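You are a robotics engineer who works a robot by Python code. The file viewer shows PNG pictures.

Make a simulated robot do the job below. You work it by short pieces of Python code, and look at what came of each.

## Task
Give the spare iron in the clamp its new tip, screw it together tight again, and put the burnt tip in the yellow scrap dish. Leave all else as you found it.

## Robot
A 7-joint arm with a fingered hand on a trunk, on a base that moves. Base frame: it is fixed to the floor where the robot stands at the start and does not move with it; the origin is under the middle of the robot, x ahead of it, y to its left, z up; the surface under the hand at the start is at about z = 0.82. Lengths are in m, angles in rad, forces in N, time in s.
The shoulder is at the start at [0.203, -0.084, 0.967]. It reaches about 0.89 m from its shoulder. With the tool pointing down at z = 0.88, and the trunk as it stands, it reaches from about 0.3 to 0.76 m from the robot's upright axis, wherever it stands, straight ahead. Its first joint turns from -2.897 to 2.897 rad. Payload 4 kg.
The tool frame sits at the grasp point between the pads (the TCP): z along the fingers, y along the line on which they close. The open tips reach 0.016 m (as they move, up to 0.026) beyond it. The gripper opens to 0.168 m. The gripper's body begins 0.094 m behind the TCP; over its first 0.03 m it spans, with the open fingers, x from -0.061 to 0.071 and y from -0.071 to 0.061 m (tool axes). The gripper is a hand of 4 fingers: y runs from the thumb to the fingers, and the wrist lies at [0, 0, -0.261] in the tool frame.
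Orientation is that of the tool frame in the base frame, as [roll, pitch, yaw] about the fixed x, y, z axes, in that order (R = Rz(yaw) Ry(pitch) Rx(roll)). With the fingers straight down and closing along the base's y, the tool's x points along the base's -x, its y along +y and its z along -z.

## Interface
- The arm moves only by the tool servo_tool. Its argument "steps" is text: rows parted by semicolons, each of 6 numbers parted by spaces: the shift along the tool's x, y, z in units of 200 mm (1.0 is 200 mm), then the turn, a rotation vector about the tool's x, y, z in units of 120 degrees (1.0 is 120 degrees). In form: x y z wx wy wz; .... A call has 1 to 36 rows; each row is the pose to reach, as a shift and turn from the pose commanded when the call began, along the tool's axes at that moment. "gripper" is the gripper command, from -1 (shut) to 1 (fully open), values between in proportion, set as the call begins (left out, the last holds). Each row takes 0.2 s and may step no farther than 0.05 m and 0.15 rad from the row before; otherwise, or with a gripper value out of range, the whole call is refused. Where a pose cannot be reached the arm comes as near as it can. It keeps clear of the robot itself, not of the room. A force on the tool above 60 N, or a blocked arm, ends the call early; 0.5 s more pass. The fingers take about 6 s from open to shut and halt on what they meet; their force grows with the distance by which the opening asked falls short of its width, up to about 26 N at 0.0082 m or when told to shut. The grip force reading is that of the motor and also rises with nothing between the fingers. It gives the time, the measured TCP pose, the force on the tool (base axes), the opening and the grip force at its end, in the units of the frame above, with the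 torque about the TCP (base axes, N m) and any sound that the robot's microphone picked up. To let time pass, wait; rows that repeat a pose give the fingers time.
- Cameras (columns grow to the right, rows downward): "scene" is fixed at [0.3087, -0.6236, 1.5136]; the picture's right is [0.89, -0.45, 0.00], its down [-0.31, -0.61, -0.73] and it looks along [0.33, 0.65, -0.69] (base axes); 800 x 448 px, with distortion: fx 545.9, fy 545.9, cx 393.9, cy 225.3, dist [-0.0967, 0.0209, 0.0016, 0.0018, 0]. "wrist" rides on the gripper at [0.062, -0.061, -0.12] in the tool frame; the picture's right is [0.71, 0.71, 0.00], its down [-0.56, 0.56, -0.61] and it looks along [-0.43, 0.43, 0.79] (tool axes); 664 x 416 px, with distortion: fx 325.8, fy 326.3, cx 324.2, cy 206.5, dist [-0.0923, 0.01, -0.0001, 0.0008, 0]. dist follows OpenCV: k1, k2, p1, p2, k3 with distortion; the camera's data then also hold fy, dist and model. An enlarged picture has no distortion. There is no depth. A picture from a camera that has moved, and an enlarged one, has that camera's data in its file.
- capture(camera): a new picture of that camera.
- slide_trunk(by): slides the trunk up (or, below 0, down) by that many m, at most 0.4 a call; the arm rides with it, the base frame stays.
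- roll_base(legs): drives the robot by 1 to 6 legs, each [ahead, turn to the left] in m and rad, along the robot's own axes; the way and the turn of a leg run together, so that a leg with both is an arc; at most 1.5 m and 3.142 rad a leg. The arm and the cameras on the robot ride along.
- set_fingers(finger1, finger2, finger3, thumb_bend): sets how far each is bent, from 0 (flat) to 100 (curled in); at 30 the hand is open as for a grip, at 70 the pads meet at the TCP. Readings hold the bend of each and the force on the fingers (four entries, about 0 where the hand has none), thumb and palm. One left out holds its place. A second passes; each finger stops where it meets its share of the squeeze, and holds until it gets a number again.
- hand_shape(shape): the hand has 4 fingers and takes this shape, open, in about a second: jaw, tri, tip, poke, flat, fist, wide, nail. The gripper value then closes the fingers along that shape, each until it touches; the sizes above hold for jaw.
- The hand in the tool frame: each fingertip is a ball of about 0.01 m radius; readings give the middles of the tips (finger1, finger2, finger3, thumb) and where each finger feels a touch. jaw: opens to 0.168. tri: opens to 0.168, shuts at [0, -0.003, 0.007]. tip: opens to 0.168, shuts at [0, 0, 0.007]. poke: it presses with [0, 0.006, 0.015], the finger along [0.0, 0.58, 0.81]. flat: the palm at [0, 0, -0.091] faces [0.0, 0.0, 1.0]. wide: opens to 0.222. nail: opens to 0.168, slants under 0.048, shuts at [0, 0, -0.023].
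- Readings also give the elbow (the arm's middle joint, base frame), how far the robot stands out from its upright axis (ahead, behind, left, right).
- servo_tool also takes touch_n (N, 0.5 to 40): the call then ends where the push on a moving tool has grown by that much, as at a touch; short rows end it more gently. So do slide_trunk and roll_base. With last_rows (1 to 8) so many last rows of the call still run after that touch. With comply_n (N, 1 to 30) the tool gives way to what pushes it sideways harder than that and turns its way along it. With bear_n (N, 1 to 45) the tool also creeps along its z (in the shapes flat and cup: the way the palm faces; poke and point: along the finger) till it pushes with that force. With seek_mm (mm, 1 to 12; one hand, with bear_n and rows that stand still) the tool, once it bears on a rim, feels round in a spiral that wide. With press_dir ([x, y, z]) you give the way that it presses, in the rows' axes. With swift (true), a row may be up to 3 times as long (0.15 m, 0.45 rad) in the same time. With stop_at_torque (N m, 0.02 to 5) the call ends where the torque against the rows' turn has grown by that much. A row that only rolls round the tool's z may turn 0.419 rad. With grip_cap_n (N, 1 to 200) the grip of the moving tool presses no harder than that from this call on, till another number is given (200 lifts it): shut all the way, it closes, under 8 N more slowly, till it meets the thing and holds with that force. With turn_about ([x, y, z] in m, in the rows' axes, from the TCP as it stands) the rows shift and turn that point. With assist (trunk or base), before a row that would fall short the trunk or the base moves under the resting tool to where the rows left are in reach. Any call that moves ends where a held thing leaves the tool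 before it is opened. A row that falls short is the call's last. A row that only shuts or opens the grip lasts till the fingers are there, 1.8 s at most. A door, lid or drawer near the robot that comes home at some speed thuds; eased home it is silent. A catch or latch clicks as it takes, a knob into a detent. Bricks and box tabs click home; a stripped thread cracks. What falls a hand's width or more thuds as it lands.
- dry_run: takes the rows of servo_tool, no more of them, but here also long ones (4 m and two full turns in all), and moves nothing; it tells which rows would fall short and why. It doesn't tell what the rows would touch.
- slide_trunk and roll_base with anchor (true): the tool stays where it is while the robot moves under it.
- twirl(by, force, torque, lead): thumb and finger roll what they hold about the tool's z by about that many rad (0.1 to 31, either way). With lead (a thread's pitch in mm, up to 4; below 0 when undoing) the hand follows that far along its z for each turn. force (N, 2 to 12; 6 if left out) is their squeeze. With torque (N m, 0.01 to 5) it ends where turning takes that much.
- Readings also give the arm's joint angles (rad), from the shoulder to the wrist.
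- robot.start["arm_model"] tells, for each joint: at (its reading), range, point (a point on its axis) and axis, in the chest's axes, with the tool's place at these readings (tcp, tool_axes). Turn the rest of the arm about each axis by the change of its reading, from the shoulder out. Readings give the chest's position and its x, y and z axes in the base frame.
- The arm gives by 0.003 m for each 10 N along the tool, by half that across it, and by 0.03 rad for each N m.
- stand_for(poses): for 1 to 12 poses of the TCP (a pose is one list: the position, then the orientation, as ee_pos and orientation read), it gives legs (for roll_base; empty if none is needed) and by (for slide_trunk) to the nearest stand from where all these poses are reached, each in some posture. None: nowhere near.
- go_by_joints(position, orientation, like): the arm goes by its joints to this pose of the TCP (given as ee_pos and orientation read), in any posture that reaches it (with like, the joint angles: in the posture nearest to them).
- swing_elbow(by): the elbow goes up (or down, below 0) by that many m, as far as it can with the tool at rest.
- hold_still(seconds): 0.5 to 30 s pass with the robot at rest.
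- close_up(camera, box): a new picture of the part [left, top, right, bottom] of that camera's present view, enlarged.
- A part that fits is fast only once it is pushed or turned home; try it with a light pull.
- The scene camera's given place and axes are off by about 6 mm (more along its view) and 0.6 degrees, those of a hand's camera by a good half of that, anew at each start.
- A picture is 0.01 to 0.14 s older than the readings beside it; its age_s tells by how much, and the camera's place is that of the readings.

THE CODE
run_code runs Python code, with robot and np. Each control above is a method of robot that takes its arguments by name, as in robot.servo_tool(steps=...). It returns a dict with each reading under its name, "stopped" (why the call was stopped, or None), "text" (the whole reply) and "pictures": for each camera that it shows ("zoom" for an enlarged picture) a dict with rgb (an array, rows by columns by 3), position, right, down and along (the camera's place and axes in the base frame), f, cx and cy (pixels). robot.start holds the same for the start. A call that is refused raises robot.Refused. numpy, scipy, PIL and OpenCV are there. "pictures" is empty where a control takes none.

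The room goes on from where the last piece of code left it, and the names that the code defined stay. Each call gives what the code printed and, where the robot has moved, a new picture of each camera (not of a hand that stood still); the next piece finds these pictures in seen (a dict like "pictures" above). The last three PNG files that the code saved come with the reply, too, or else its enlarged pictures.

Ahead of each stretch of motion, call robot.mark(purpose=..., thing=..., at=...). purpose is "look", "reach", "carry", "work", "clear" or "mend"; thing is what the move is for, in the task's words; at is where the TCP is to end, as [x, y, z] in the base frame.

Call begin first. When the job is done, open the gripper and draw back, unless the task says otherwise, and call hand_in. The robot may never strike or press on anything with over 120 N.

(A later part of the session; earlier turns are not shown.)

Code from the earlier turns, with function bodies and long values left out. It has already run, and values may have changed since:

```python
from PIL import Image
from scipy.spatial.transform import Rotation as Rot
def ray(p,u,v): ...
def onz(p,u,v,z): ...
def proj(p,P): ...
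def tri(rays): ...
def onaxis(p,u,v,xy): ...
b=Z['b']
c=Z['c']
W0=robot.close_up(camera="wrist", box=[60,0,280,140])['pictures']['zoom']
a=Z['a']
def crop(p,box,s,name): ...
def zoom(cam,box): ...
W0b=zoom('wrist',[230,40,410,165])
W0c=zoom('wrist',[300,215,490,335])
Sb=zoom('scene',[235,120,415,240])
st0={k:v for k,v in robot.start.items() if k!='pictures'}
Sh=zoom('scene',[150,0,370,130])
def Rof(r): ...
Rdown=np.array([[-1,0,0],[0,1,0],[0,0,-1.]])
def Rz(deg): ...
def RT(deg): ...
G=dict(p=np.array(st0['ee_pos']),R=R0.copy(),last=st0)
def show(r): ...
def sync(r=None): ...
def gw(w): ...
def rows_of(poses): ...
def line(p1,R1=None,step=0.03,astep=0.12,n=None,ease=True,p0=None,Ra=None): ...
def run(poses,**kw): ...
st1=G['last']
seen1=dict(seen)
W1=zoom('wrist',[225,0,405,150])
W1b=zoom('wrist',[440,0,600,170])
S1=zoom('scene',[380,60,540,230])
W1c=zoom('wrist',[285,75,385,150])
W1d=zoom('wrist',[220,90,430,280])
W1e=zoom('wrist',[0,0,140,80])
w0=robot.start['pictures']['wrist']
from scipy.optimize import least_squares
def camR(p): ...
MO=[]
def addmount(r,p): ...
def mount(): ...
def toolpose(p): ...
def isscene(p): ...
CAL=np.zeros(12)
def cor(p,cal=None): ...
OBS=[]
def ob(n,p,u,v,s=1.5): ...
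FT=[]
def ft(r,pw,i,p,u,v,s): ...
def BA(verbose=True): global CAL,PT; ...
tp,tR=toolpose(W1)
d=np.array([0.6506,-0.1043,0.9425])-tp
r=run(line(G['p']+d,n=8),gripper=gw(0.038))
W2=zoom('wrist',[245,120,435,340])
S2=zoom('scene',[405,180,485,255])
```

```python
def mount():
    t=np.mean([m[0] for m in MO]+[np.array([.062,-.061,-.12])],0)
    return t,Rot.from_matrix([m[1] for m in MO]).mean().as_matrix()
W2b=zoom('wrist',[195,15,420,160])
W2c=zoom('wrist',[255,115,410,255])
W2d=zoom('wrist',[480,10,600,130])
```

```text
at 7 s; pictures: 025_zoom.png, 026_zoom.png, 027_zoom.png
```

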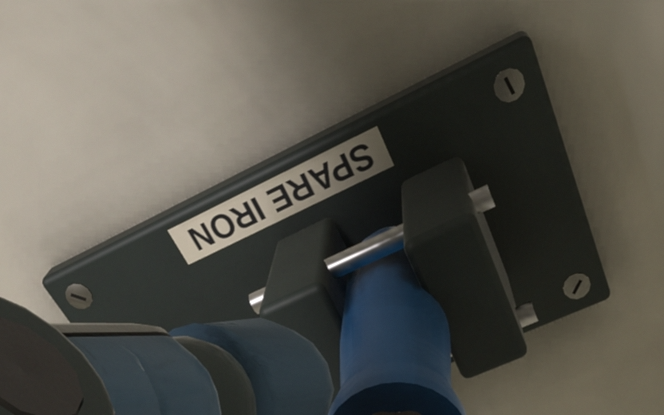

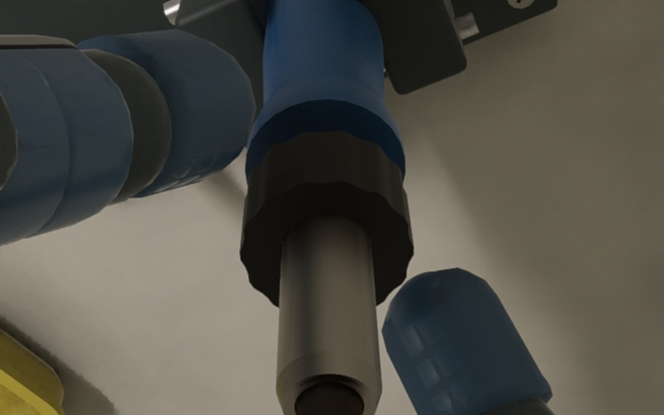

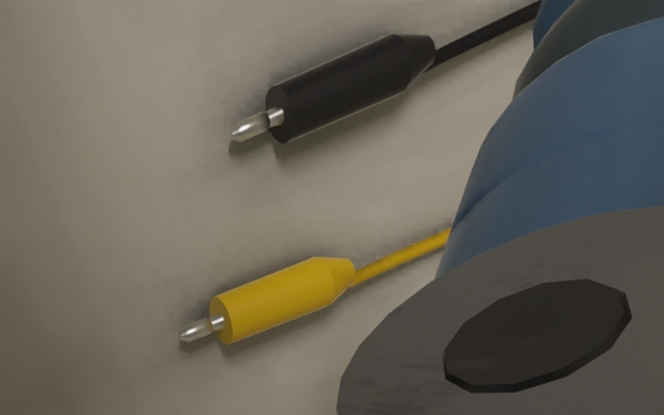

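```python
ob('s1',W2b,509,85);ob('s2',W2b,78.5,296);ob('s4',W2b,577,286);ob('s4',W1,505.5,205)
ob('pk',W2d,233,137,3);ob('py',W2d,181,338,3)
ob('top',W2,317.5,333,2);ob('slv',W2,315.5,246,2);ob('nut',W2c,327,250,3)
ft(np.array([0,-.0287,.007]),W2,3,S2,316,295,3); ft(np.array([0,.0287,.007]),W2,1,S2,482,195,3)
ft(np.array([0,-.0287,.007]),W2,3,W2c,187,102,4); ft(np.array([0,.0287,.007]),W2,1,W2c,440,326,4)
def key(p): return tuple(np.round(p['position'],4))
DP={}
def corp(p,cal=None,dp=None):
    dp=DP if dp is None else dp; q=cor(p,cal)
    if not isscene(p) and key(p) in dp: q['position']=q['position']+dp[key(p)]
    return q
def BA(show_names=None):
    global CAL,PT,DP
    names=sorted({o[0] for o in OBS}); X0=[tri([ray(cor(o[1]),*o[2]) for o in OBS if o[0]==n])[0] for n in names]
    ks=list(dict.fromkeys([key(o[1]) for o in OBS if not isscene(o[1])]+[key(f[0]) for f in FT])); nk=3*len(ks)
    TP=[toolpose(f[0]) for f in FT]
    def res(x):
        cal=x[:12]; dp=dict(zip(ks,x[12:12+nk].reshape(-1,3))); X=dict(zip(names,x[12+nk:].reshape(-1,3))); out=[]; cache={}
        def C(p):
            k=key(p)
            if k not in cache: q=corp(p,cal,dp); cache[k]={a:q[a] for a in('position','right','down','along')}
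            return {**p,**cache[k]}
        for n,p,uv,s in OBS: out+=list((proj(C(p),X[n])-uv)/s)
        for (pw,t,p,uv,s),(tp,tR) in zip(FT,TP): out+=list((proj(C(p),tp+dp[key(pw)]+tR@t)-uv)/s)
        out+=list(cal/np.array([.006,.006,.01,.01,.01,.01,.004,.004,.006,.006,.006,.006]))
        out+=list(x[12:12+nk]/0.0006)
        return np.array(out)
    so=least_squares(res,np.r_[CAL,np.zeros(nk),np.ravel(X0)],x_scale=0.001,loss='soft_l1',max_nfev=25)
    CAL=so.x[:12]; DP=dict(zip(ks,so.x[12:12+nk].reshape(-1,3))); PT=dict(zip(names,so.x[12+nk:].reshape(-1,3))); rr=res(so.x)
    print('cal',CAL,'\ndp',list(DP.values()))
    for i,n in enumerate(names):
        if show_names is None or n in show_names: print(n,PT[n],[np.round(rr[2*j:2*j+2],1).tolist() for j,o in enumerate(OBS) if o[0]==n])
    print(np.round(rr[2*len(OBS):2*len(OBS)+2*len(FT)].reshape(-1,2),1).tolist())
BA(['s1','s2','s3','s4','top','slv','nut','nsh','ntop','gc'])
tp,tR=toolpose(W2); tp=tp+DP[key(W2)]; print(tp)
for n in('top','slv','nut'): print(n,PT[n]-tp,tR.T@(PT[n]-tp))
```

```text
cal [-0.0046 -0.0017  0.0038 -0.0083 -0.0046 -0.0014 -0.0027 -0.003   0.0047
 -0.0052 -0.0081 -0.0059] 
dp [array([ 0.0002, -0.0001, -0.0001]), array([-0.0006, -0.0002, -0.0004]), array([0.0003, 0.0003, 0.0007])]
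gc [ 0.4987 -0.3183  0.8232] [[-0.8, 0.1], [0.1, 0.5]]
nsh [ 0.6439 -0.1692  0.8625] [[-0.1, 0.0], [0.0, 0.1]]
ntop [ 0.6439 -0.1694  0.8878] [[0.0, -0.0], [0.0, -0.1]]
nut [ 0.6504 -0.1045  0.9437] [[-0.1, 0.3], [0.2, -0.1], [-0.1, 0.4]]
s1 [ 0.6302 -0.0592  0.8294] [[-0.0, -0.0], [-0.0, -0.2], [-0.2, 0.2], [0.3, -0.1]]
s2 [ 0.6104 -0.1812  0.8296] [[0.0, -0.2], [0.7, -0.3], [-0.5, 0.6], [0.2, -0.1]]
s3 [ 0.6631 -0.1904  0.8304] [[0.1, -0.1], [0.1, -0.2]]
s4 [ 0.6839 -0.0679  0.8279] [[0.0, -0.0], [-0.0, 0.0]]
slv [ 0.6506 -0.1047  0.9747] [[0.4, -0.1], [0.0, -0.2], [-0.2, 0.0]]
top [ 0.6507 -0.1045  0.995 ] [[1.2, 0.7], [0.1, -0.8], [0.0, 0.6]]
[[0.2, -0.3], [0.5, 0.2], [-1.1, 0.5], [-0.1, -0.4], [-0.1, -0.1], [-0.5, 0.4], [-0.9, 1.8], [0.4, -0.7], [-1.8, -0.6], [-0.6, -0.0], [0.3, -0.5], [2.0, -0.2], [0.5, 0.6], [-0.4, -0.5], [-0.3, -2.2], [-0.2, 0.0], [-0.7, 2.3], [0.7, -0.2]]
[ 0.6518 -0.1059  0.9418]
top [-0.0011  0.0014  0.0532] [ 0.0017 -0.0008 -0.0532]
slv [-0.0013  0.0012  0.0329] [ 0.0015 -0.001  -0.0329]
nut [-0.0015  0.0014  0.0019] [ 0.0016 -0.0012 -0.0019]
at 7 s; pictures: none, as the robot has not moved
```

```python
p=G['p']+np.array([-0.0013,0.0013,0.0008])
r=run([(p,G['R'])]*6,gripper=gw(0.015),grip_cap_n=8)
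st3=r
W3=zoom('wrist',[255,115,410,255]); addmount(r,W3); print(G['p'],toolpose(W3)[0],MO[-1][0])
S3=zoom('scene',[410,180,480,255]); print(r['text'])
```

```text
t 8.2 pos [0.6516, -0.1047, 0.9435] ori [3.141, -0.003, 1.763] F [-1.4, 0.3, 0.6] M [0.04, 0.02, 0.03] w 0.0233 gf 7.6 ff [0.1, 6.4, 0.1, 0.0, 7.1, 0.0] 
 tips [[0.108, 0.0008, -0.0011], [0.0004, 0.0199, 0.0056], [-0.1035, -0.0005, 0.0023], [-0.0005, -0.02, 0.0059]] stopped None
[ 0.6508 -0.1058  0.943 ] [ 0.6511 -0.1037  0.9419] [ 0.0643 -0.0615 -0.1182]
clock: 8.2
ee_pos: [0.6516, -0.1047, 0.9435]
orientation: [3.141, -0.003, 1.763]
wrist_force: [-1.4, 0.3, 0.6]
mean force: [-0.84, 0.2, 0.02]
moment: [0.04, 0.02, 0.03]
width: 0.0233
grip_force: 7.6
shape: tip
bend: [19.0, 65.0, 21.0, 64.0]
finger forces: [0.1, 6.4, 0.1, 0.0, 7.1, 0.0]
fingertips: [[0.108, 0.0008, -0.0011], [0.0004, 0.0199, 0.0056], [-0.1035, -0.0005, 0.0023], [-0.0005, -0.02, 0.0059]]
touch: [-, [-0.001, 0.013, 0.0055], -, [0.0002, -0.0129, 0.0067]]
joint angles: [0.546, -0.504, 0.538, 1.333, -0.007, 1.271, -0.227]
elbow: [0.3666, -0.0929, 1.2561]
joints allow a turn about the tool's z of: [3.316, -2.793]
trunk travel left (down, up): [-0.531, 0.059]
robot x, y, heading: [-0.0036, -0.0005, -0.003]
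stands out: [0.722, 0.255, 0.267, 0.267]
chest position: [-0.0001, 0.0005, 1.0468]
chest axes: [[1.0, 0.0, -0.0001], [0.0, 1.0, 0.0], [0.0001, 0.0, 1.0]]
at 8 s; pictures: scene, wrist, 029_zoom.png, 030_zoom.png
```

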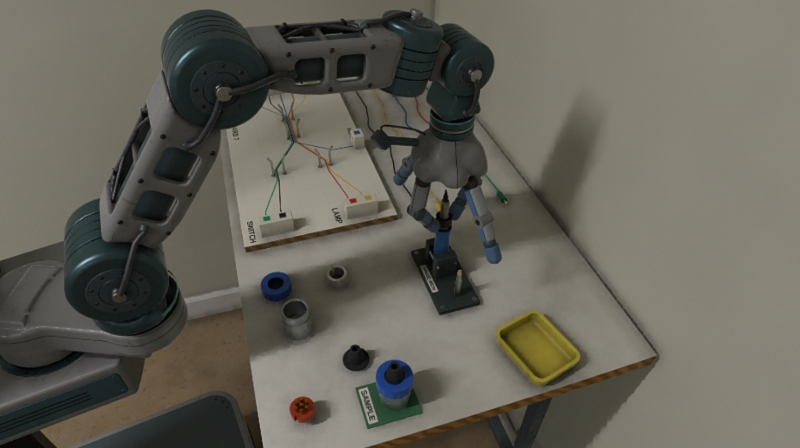

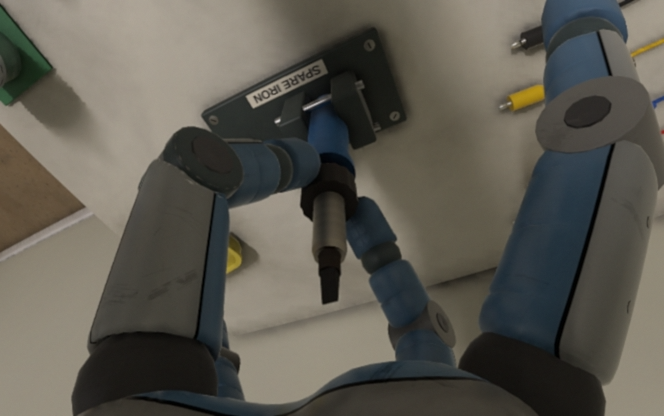

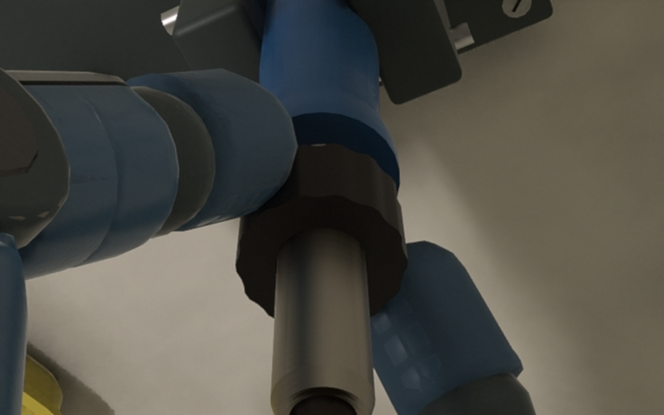

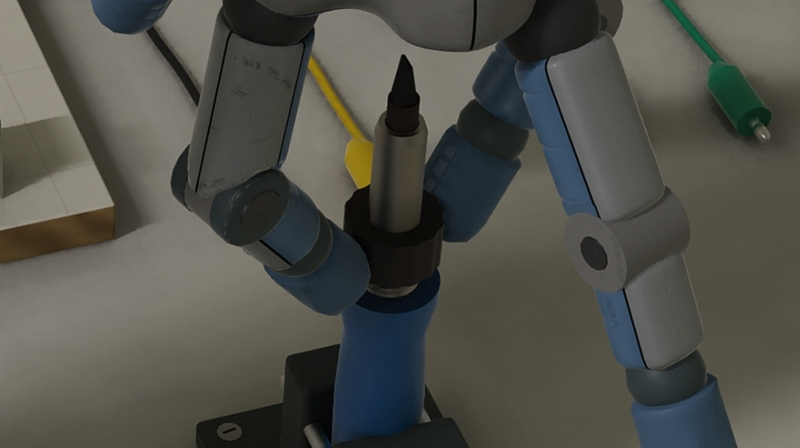

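```python
AX=G['p'].copy()
robot.mark(purpose="work",thing="nut of the spare iron",at=AX.tolist())
r=run([(AX,RT(-79))]*2+[(AX,RT(-79+1.5*i)) for i in range(1,17)],gripper=-1,grip_cap_n=22,stop_at_torque=0.08)
print(r['text'])
W4=zoom('wrist',[255,115,410,255]);S4=zoom('scene',[410,180,480,255])
```

```text
clock: 11.1
ee_pos: [0.65, -0.1049, 0.9432]
orientation: [-3.141, -0.004, 1.95]
wrist_force: [-1.3, -0.6, -0.1]
moment: [0.01, -0.05, -0.08]
width: 0.0233
grip_force: 22.2
shape: tip
bend: [27.0, 66.0, 27.0, 64.0]
finger forces: [0.0, 18.3, 0.0, 0.1, 19.4, 0.0]
fingertips: [[0.0976, 0.0, 0.0051], [0.0006, 0.0186, 0.0064], [-0.0986, -0.0005, 0.005], [0.0002, -0.0187, 0.0053]]
touch: [-, [-0.0008, 0.0121, 0.0054], -, [0.0007, -0.0134, 0.0047]]
joint angles: [0.562, -0.524, 0.545, 1.325, -0.002, 1.274, -0.415]
elbow: [0.3669, -0.0927, 1.2547]
joints allow a turn about the tool's z of: [3.665, -2.618]
trunk travel left (down, up): [-0.531, 0.059]
robot x, y, heading: [-0.0036, -0.0005, -0.003]
stands out: [0.72, 0.255, 0.267, 0.267]
chest position: [-0.0002, 0.0005, 1.0468]
chest axes: [[1.0, 0.0, 0.0], [0.0, 1.0, 0.0], [0.0, 0.0, 1.0]]
stopped in row 10: the torque grew by the amount asked; the commanded pose is now the measured one
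t 11.1 pos [0.65, -0.1049, 0.9432] ori [-3.141, -0.004, 1.95] F [-1.3, -0.6, -0.1] M [0.01, -0.05, -0.08] w 0.0233 gf 22.2 ff [0.0, 18.3, 0.0, 0.1, 19.4, 0.0] 
 tips [[0.0976, 0.0, 0.0051], [0.0006, 0.0186, 0.0064], [-0.0986, -0.0005, 0.005], [0.0002, -0.0187, 0.0053]] stopped stopped in row 10: the torque grew by the amount asked; the commanded pose is now the measured one
clock: 11.1
ee_pos: [0.65, -0.1049, 0.9432]
orientation: [-3.141, -0.004, 1.95]
wrist_force: [-1.3, -0.6, -0.1]
moment: [0.01, -0.05, -0.08]
width: 0.0233
grip_force: 22.2
shape: tip
bend: [27.0, 66.0, 27.0, 64.0]
finger forces: [0.0, 18.3, 0.0, 0.1, 19.4, 0.0]
fingertips: [[0.0976, 0.0, 0.0051], [0.0006, 0.0186, 0.0064], [-0.0986, -0.0005, 0.005], [0.0002, -0.0187, 0.0053]]
touch: [-, [-0.0008, 0.0121, 0.0054], -, [0.0007, -0.0134, 0.0047]]
joint angles: [0.562, -0.524, 0.545, 1.325, -0.002, 1.274, -0.415]
elbow: [0.3669, -0.0927, 1.2547]
joints allow a turn about the tool's z of: [3.665, -2.618]
trunk travel left (down, up): [-0.531, 0.059]
robot x, y, heading: [-0.0036, -0.0005, -0.003]
stands out: [0.72, 0.255, 0.267, 0.267]
chest position: [-0.0002, 0.0005, 1.0468]
chest axes: [[1.0, 0.0, 0.0], [0.0, 1.0, 0.0], [0.0, 0.0, 1.0]]
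stopped in row 10: the torque grew by the amount asked; the commanded pose is now the measured one
at 11 s; pictures: scene, wrist, 033_zoom.png, 034_zoom.png
```

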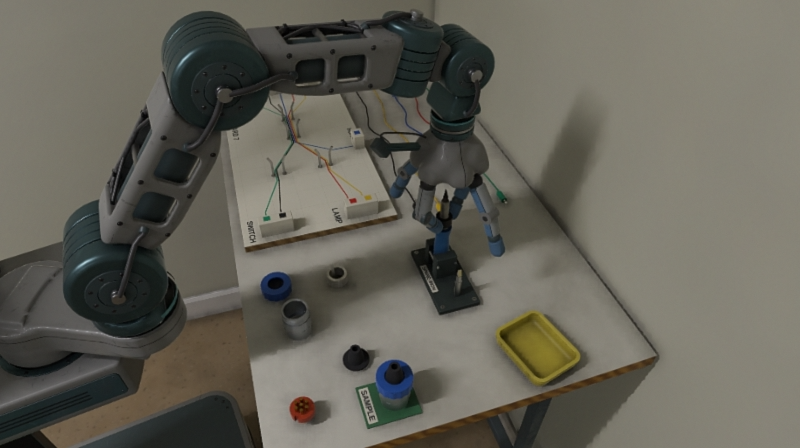

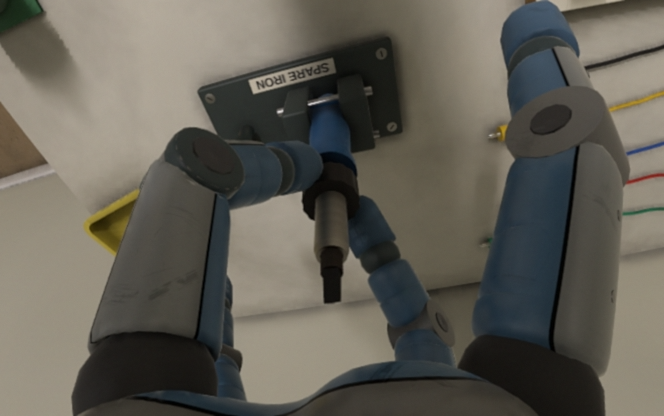

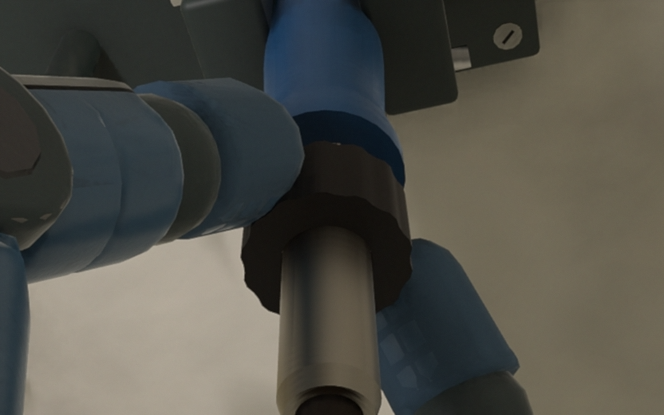

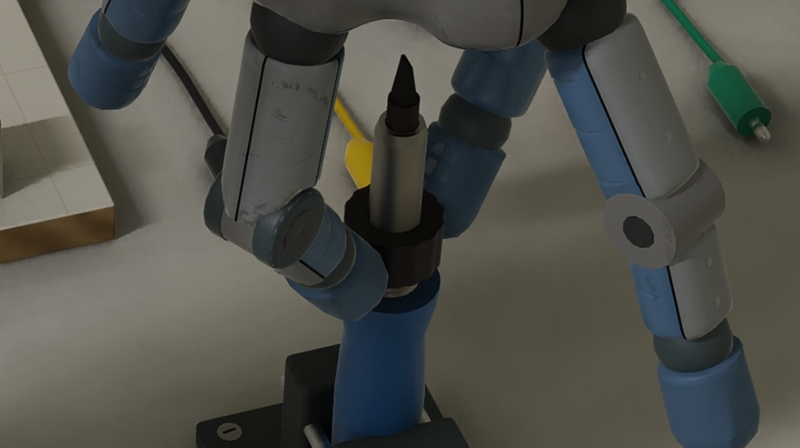

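```python
def side(ps,box,s,name,g=0.5):
    ims=[]
    for p in ps:
        im=Image.fromarray(np.asarray(p['rgb']).astype(np.uint8)).crop(box); ims.append(np.array(im.resize((im.width*s,im.height*s),Image.BICUBIC).point(lambda x:int(255*(x/255)**g))))
    Image.fromarray(np.hstack(ims)).save(name)
side([S3,S4],(330,170,460,310),5,'a.png'); side([W3,W4],(220,130,430,330),3,'b.png')
```

```text
at 11 s; pictures: a.png, b.png
```

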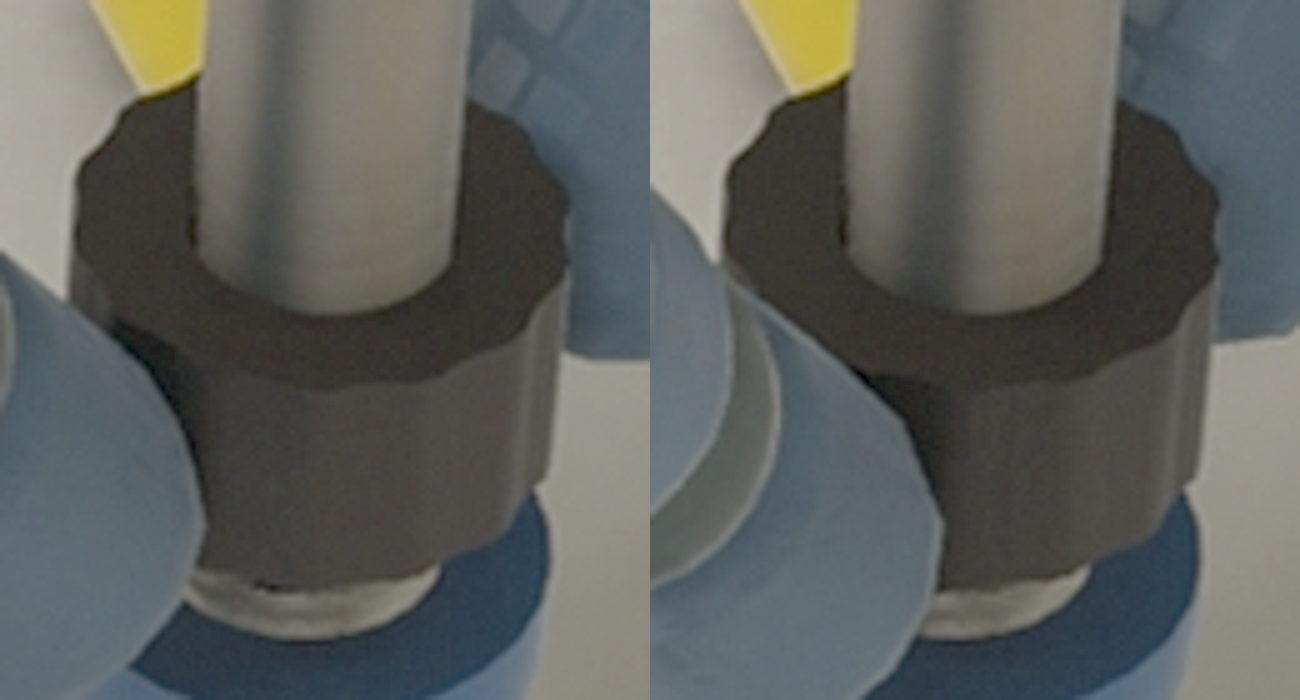

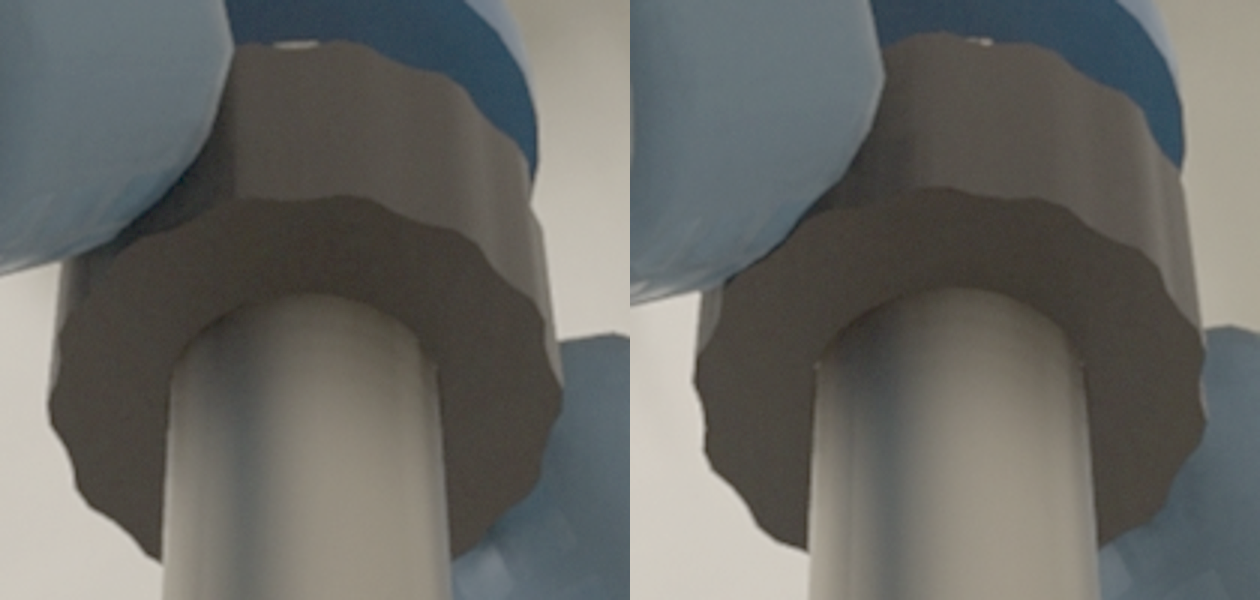

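```python
def yaw(): return np.degrees(Rot.from_matrix(G['R']@Rdown.T).as_rotvec()[2])
def spin(deg,step,dz=0,hold=0):
    n=int(np.ceil(abs(deg)/step)); P=[(G['p']+G['R'][:,2]*(-dz)*i/n, G['R']@Rz(-deg*i/n)) for i in range(1,n+1)]
    return P+[P[-1]]*hold
r=run(spin(45,2.0,dz=0.0002),stop_at_torque=0.08)
print(yaw(),r.get('touch'))
W5=zoom('wrist',[255,115,410,255]);S5=zoom('scene',[410,180,480,255])
side([S4,S5],(330,170,460,310),5,'a.png'); side([W4,W5],(220,130,430,330),3,'b.png')
```

```text
clock: 12.3
ee_pos: [0.65, -0.1053, 0.943]
orientation: [-3.141, -0.002, 2.05]
wrist_force: [-1.3, -0.5, 1.0]
moment: [-0.01, -0.01, -0.15]
width: 0.0234
grip_force: 21.3
shape: tip
bend: [27.0, 66.0, 27.0, 64.0]
finger forces: [0.0, 19.7, 0.0, 0.0, 19.9, 0.0]
fingertips: [[0.0976, 0.0, 0.0051], [0.0006, 0.0186, 0.0064], [-0.0986, -0.0005, 0.005], [0.0002, -0.0187, 0.0053]]
touch: [-, [-0.0001, 0.0119, 0.0057], -, [0.0002, -0.012, 0.0054]]
joint angles: [0.569, -0.534, 0.546, 1.321, -0.002, 1.274, -0.515]
elbow: [0.3653, -0.0943, 1.2538]
joints allow a turn about the tool's z of: [3.665, -3.665]
trunk travel left (down, up): [-0.531, 0.059]
robot x, y, heading: [-0.0036, -0.0005, -0.003]
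stands out: [0.718, 0.255, 0.267, 0.267]
chest position: [-0.0002, 0.0005, 1.0468]
chest axes: [[1.0, 0.0, 0.0], [0.0, 1.0, 0.0], [0.0, 0.0, 1.0]]
stopped in row 4: the torque grew by the amount asked; the commanded pose is now the measured one
t 12.3 pos [0.65, -0.1053, 0.943] ori [-3.141, -0.002, 2.05] F [-1.3, -0.5, 1.0] M [-0.01, -0.01, -0.15] w 0.0234 gf 21.3 ff [0.0, 19.7, 0.0, 0.0, 19.9, 0.0] 
 tips [[0.0976, 0.0, 0.0051], [0.0006, 0.0186, 0.0064], [-0.0986, -0.0005, 0.005], [0.0002, -0.0187, 0.0053]] stopped stopped in row 4: the torque grew by the amount asked; the commanded pose is now the measured one
-62.543594422419524 [None, [-0.0001, 0.0119, 0.0057], None, [0.0002, -0.012, 0.0054]]
at 12 s; pictures: scene, wrist, a.png, b.png
```

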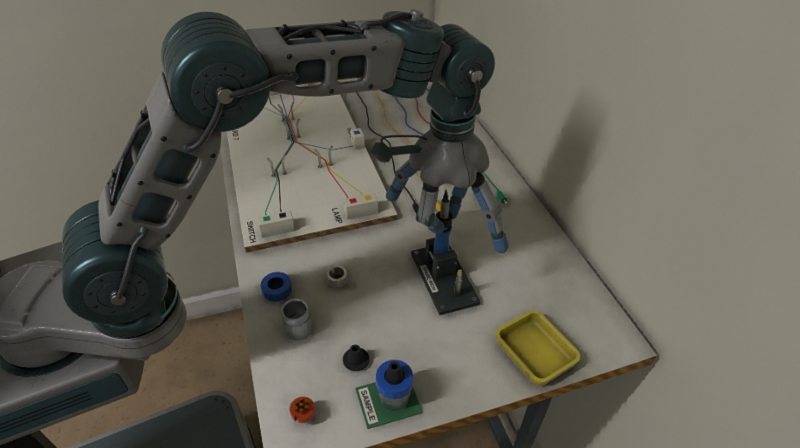

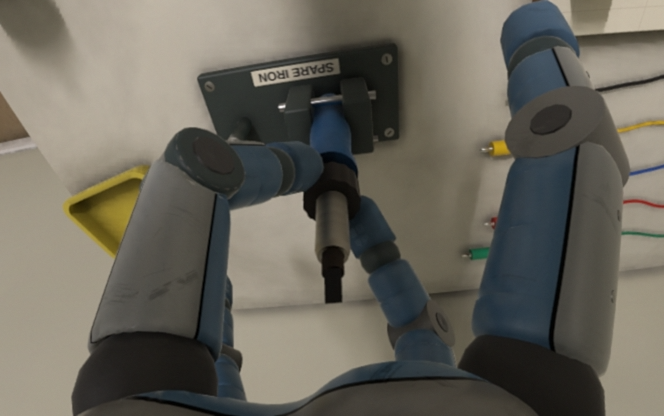

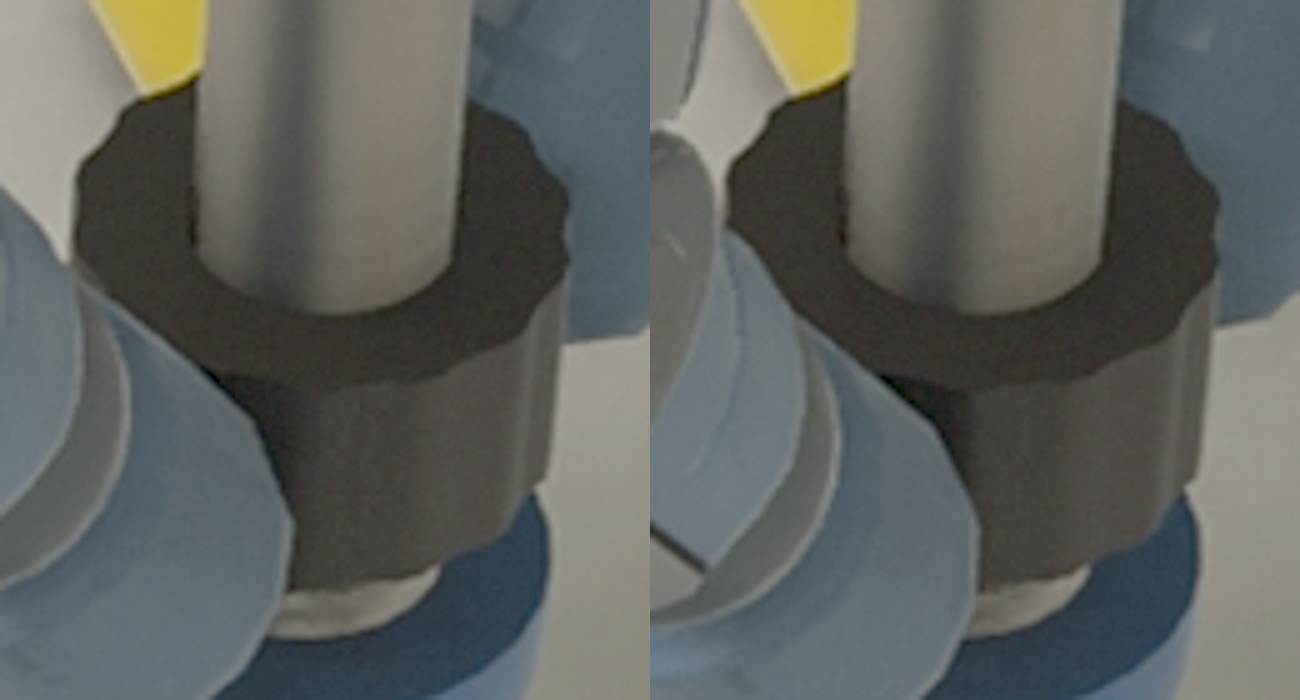

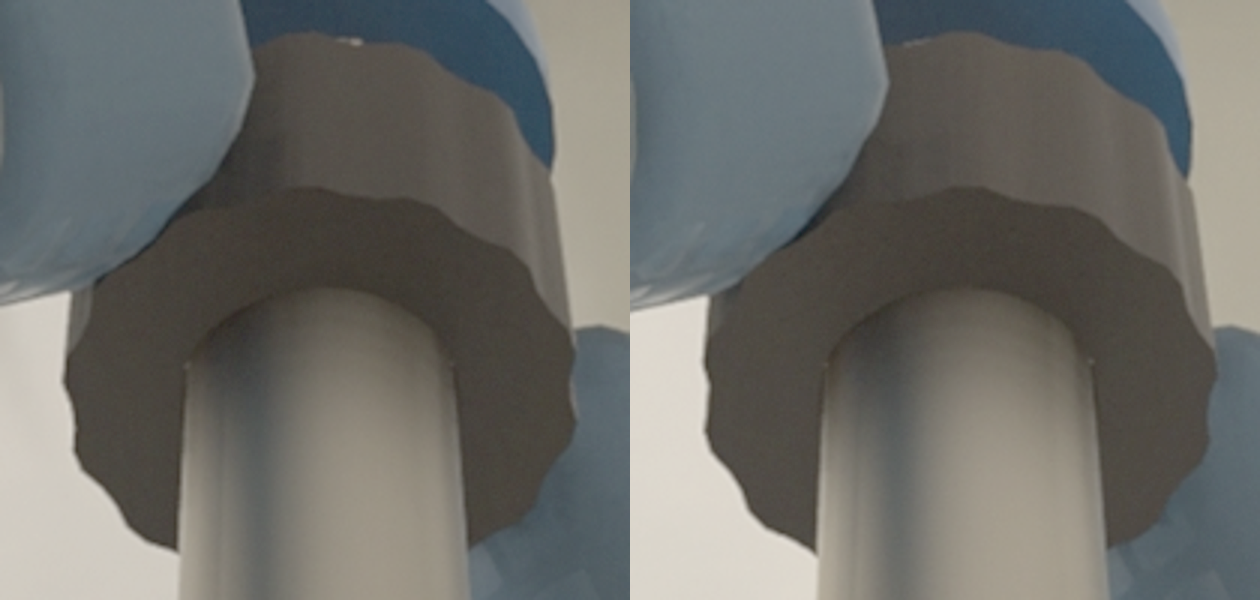

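```python
r=run(spin(45,2.5,dz=0.0002),stop_at_torque=0.11)
print(yaw(),r.get('touch'))
W6=zoom('wrist',[255,115,410,255]);S6=zoom('scene',[410,180,480,255])
side([S5,S6],(330,170,460,310),5,'a.png'); side([W5,W6],(220,130,430,330),3,'b.png')
```

```text
t 17.0 pos [0.6504, -0.105, 0.9431] ori [3.139, -0.002, 2.837] F [0.9, 1.4, 0.6] M [0.05, 0.0, -0.01] w 0.0234 gf 22.4 ff [0.1, 21.5, 0.0, 0.1, 20.2, 0.1] 
 tips [[0.0976, 0.0, 0.0051], [0.0006, 0.0186, 0.0064], [-0.0986, -0.0005, 0.005], [-0.0006, -0.0177, 0.0049]] stopped None
-17.543611660300844 [None, [-0.0001, 0.0129, 0.006], None, [0.001, -0.012, 0.0052]]
at 17 s; pictures: scene, wrist, a.png, b.png
```

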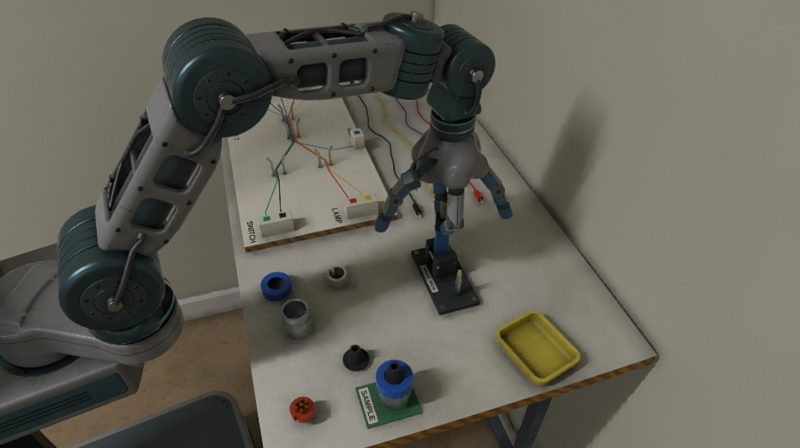

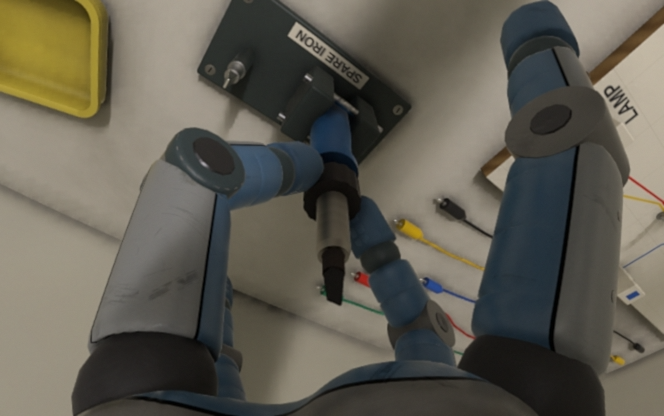

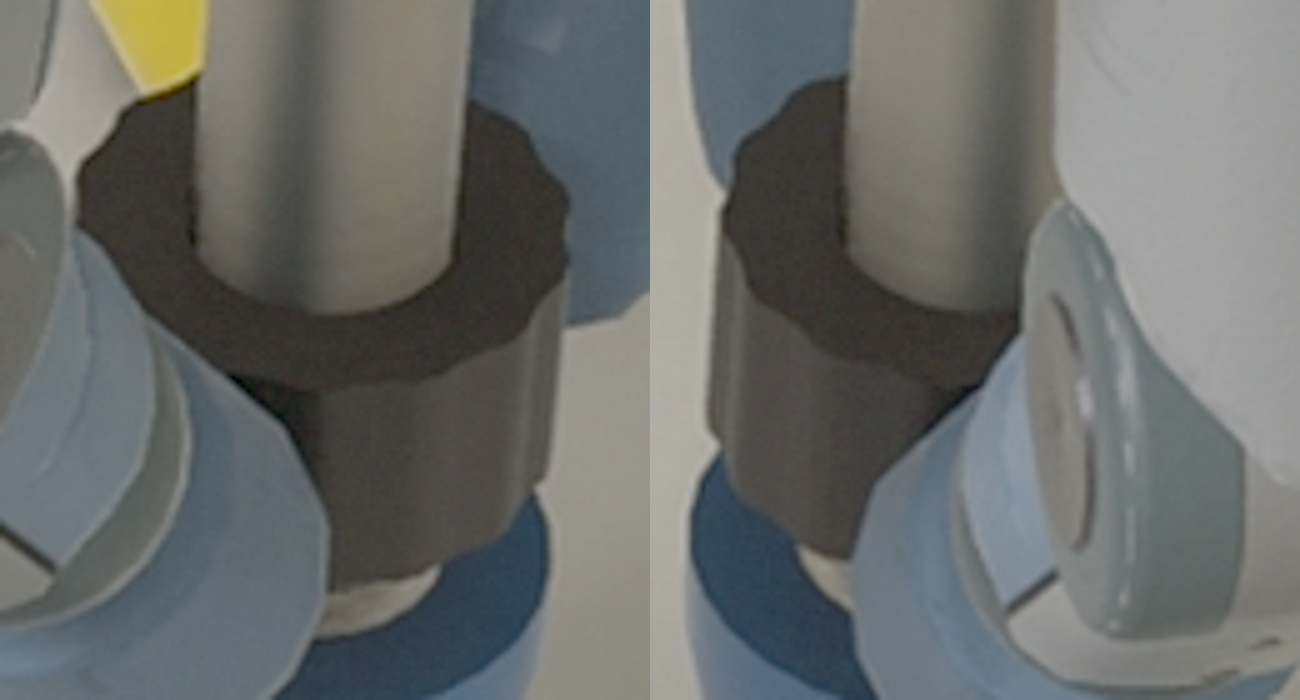

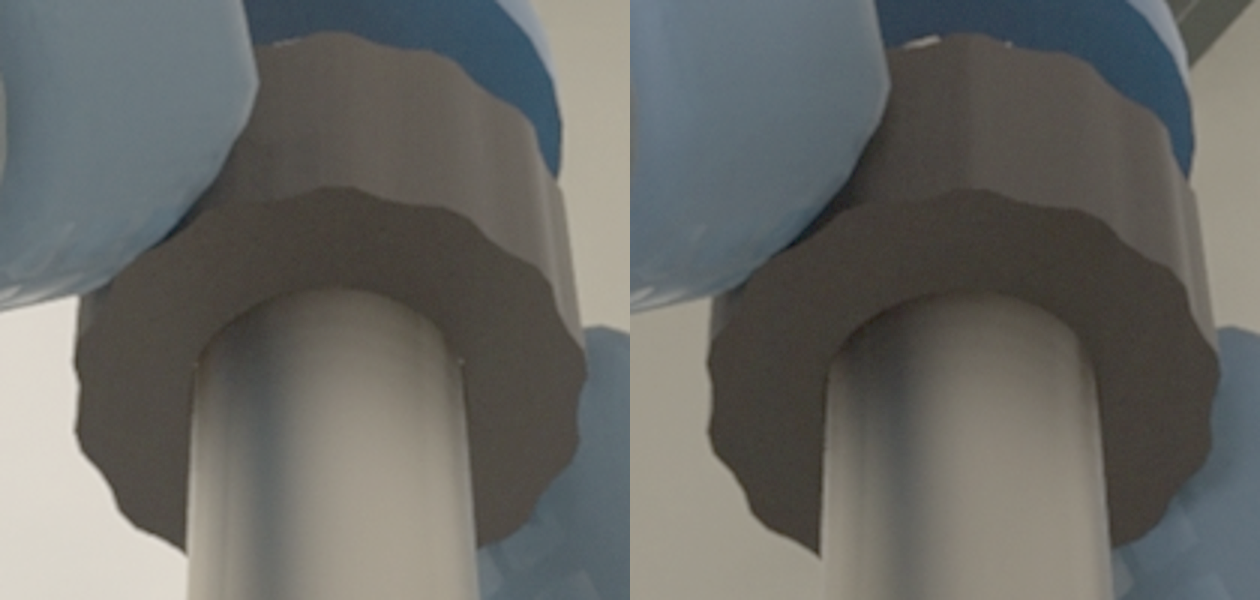

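```python
r=robot.twirl(by=-6.3,lead=-1.5,force=6); show(r); sync(r); print(r['text'])
W7=zoom('wrist',[255,115,410,255]);S7=zoom('scene',[410,180,480,255])
side([a,S6,S7],(330,40,460,310),3,'a.png'); side([W6,W7],(150,50,500,410),2,'b.png')
```

```text
t 44.1 pos [0.6507, -0.105, 0.9443] ori [3.136, -0.003, 2.856] F [-0.3, -0.4, 0.2] M [0.03, -0.03, -0.07] w 0.0325 gf 0.0 ff [0.0, 0.0, 0.0, 0.0, 0.0, 0.0] 
 tips [[0.1213, 0.0006, -0.0101], [-0.0003, 0.0255, 0.0072], [-0.1198, 0.0007, -0.0086], [-0.0003, -0.0263, 0.007]] stopped None
clock: 44.1
ee_pos: [0.6507, -0.105, 0.9443]
orientation: [3.136, -0.003, 2.856]
wrist_force: [-0.3, -0.4, 0.2]
mean force: [-0.2, -0.21, -0.4]
moment: [0.03, -0.03, -0.07]
width: 0.0325
grip_force: 0.0
shape: tip
bend: [7.0, 62.0, 9.0, 62.0]
finger forces: [0.0, 0.0, 0.0, 0.0, 0.0, 0.0]
fingertips: [[0.1213, 0.0006, -0.0101], [-0.0003, 0.0255, 0.0072], [-0.1198, 0.0007, -0.0086], [-0.0003, -0.0263, 0.007]]
joint angles: [0.468, -0.393, 0.515, 1.363, -0.021, 1.265, -1.34]
elbow: [0.3686, -0.0885, 1.2598]
trunk travel left (down, up): [-0.531, 0.059]
robot x, y, heading: [-0.0036, -0.0005, -0.003]
stands out: [0.781, 0.255, 0.267, 0.267]
chest position: [-0.0001, 0.0005, 1.0468]
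chest axes: [[1.0, 0.0, -0.0001], [0.0, 1.0, 0.0], [0.0001, 0.0, 1.0]]
fingers rolled: -6.301
strokes: 3
at 44 s; pictures: scene, wrist, a.png, b.png
```

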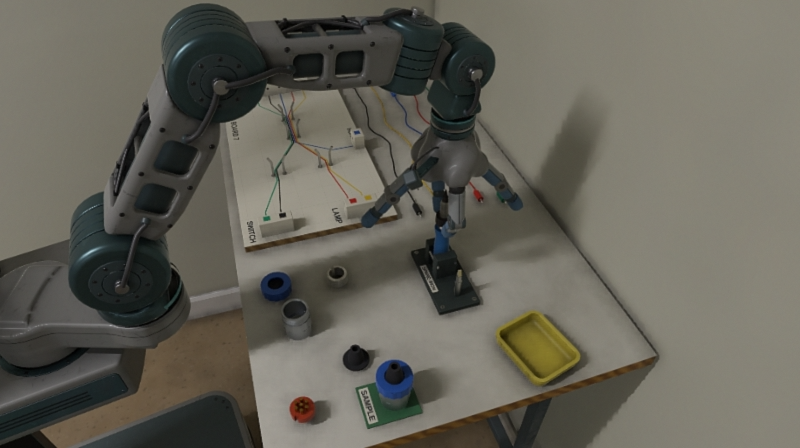

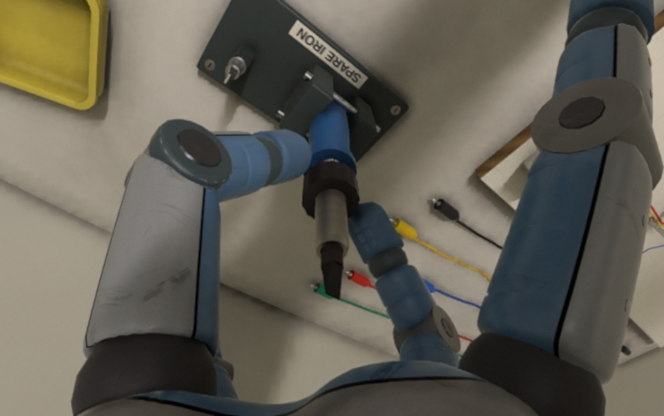

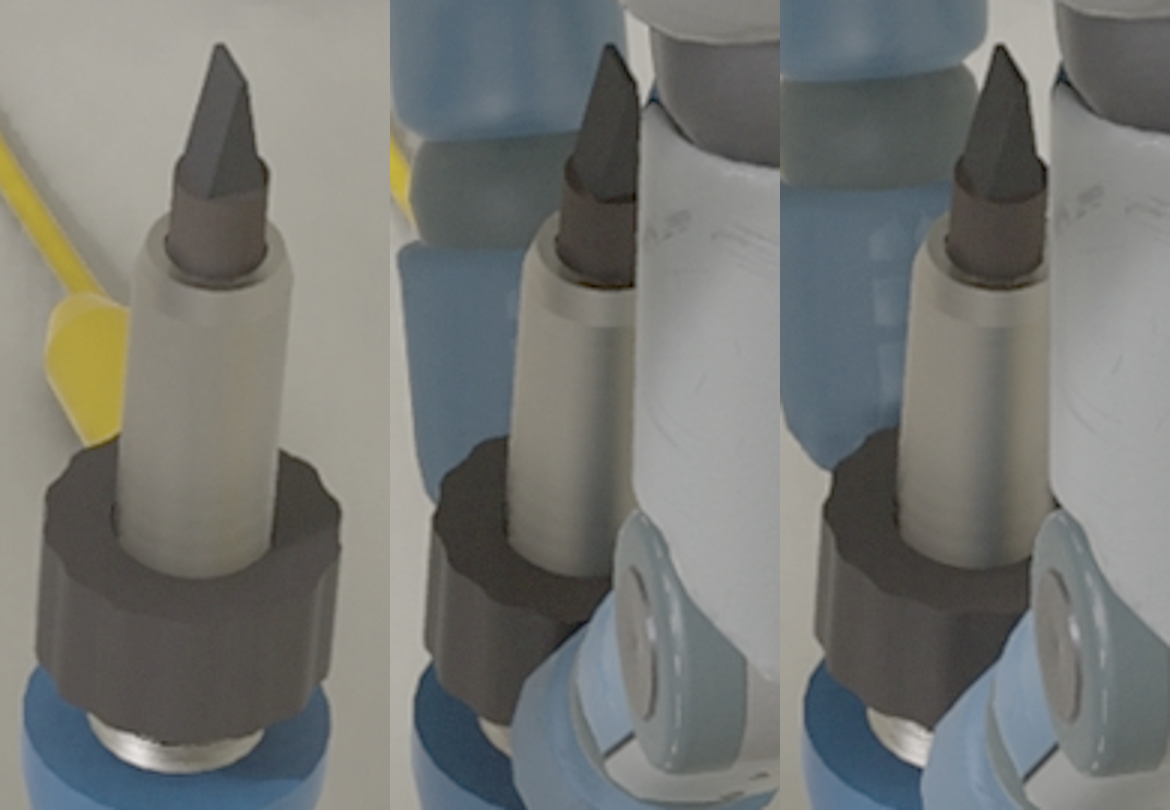

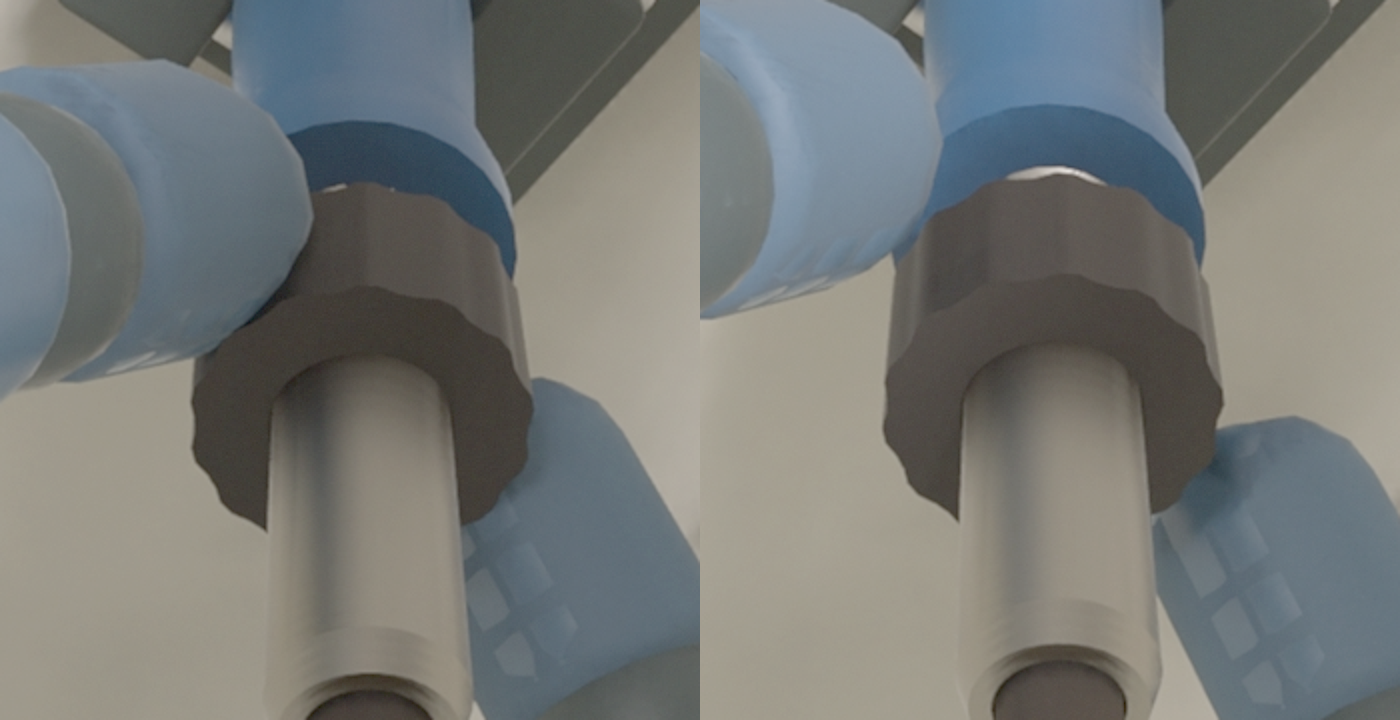

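```python
r=robot.twirl(by=-25,lead=-1.0,force=6); show(r); sync(r); print(r['text'])
W8=zoom('wrist',[255,115,410,255]);S8=zoom('scene',[410,180,480,255])
side([a,S7,S8],(330,40,460,310),3,'a.png'); side([W7,W8],(150,50,500,410),2,'b.png')
```

```text
clock: 95.3
ee_pos: [0.6497, -0.1051, 0.9519]
orientation: [3.132, -0.006, -2.012]
wrist_force: [-0.2, -0.1, -0.8]
moment: [0.02, 0.02, -0.03]
width: 0.0215
grip_force: 6.0
shape: tip
bend: [27.0, 65.0, 27.0, 65.0]
finger forces: [0.1, 5.9, 0.1, 0.1, 5.7, 0.0]
fingertips: [[0.0975, -0.0002, 0.0051], [0.0001, 0.0192, 0.0068], [-0.0968, 0.0002, 0.0049], [0.0005, -0.0185, 0.0069]]
touch: [-, [0.0008, 0.0132, 0.0055], -, [-0.0011, -0.0118, 0.0069]]
joint angles: [0.494, -0.438, 0.527, 1.319, 0.014, 1.307, -2.768]
elbow: [0.3706, -0.0884, 1.2525]
trunk travel left (down, up): [-0.531, 0.059]
robot x, y, heading: [-0.0036, -0.0005, -0.003]
stands out: [0.719, 0.255, 0.267, 0.267]
chest position: [-0.0001, 0.0005, 1.0468]
chest axes: [[1.0, 0.0, -0.0001], [0.0, 1.0, 0.0], [0.0001, 0.0, 1.0]]
fingers rolled: -13.963
strokes: 5
stopped: it has come off its thread and is still held
t 95.3 pos [0.6497, -0.1051, 0.9519] ori [3.132, -0.006, -2.012] F [-0.2, -0.1, -0.8] M [0.02, 0.02, -0.03] w 0.0215 gf 6.0 ff [0.1, 5.9, 0.1, 0.1, 5.7, 0.0] 
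 tips [[0.0975, -0.0002, 0.0051], [0.0001, 0.0192, 0.0068], [-0.0968, 0.0002, 0.0049], [0.0005, -0.0185, 0.0069]] stopped it has come off its thread and is still held
clock: 95.3
ee_pos: [0.6497, -0.1051, 0.9519]
orientation: [3.132, -0.006, -2.012]
wrist_force: [-0.2, -0.1, -0.8]
moment: [0.02, 0.02, -0.03]
width: 0.0215
grip_force: 6.0
shape: tip
bend: [27.0, 65.0, 27.0, 65.0]
finger forces: [0.1, 5.9, 0.1, 0.1, 5.7, 0.0]
fingertips: [[0.0975, -0.0002, 0.0051], [0.0001, 0.0192, 0.0068], [-0.0968, 0.0002, 0.0049], [0.0005, -0.0185, 0.0069]]
touch: [-, [0.0008, 0.0132, 0.0055], -, [-0.0011, -0.0118, 0.0069]]
joint angles: [0.494, -0.438, 0.527, 1.319, 0.014, 1.307, -2.768]
elbow: [0.3706, -0.0884, 1.2525]
trunk travel left (down, up): [-0.531, 0.059]
robot x, y, heading: [-0.0036, -0.0005, -0.003]
stands out: [0.719, 0.255, 0.267, 0.267]
chest position: [-0.0001, 0.0005, 1.0468]
chest axes: [[1.0, 0.0, -0.0001], [0.0, 1.0, 0.0], [0.0001, 0.0, 1.0]]
fingers rolled: -13.963
strokes: 5
stopped: it has come off its thread and is still held
at 95 s; pictures: scene, wrist, a.png, b.png
```

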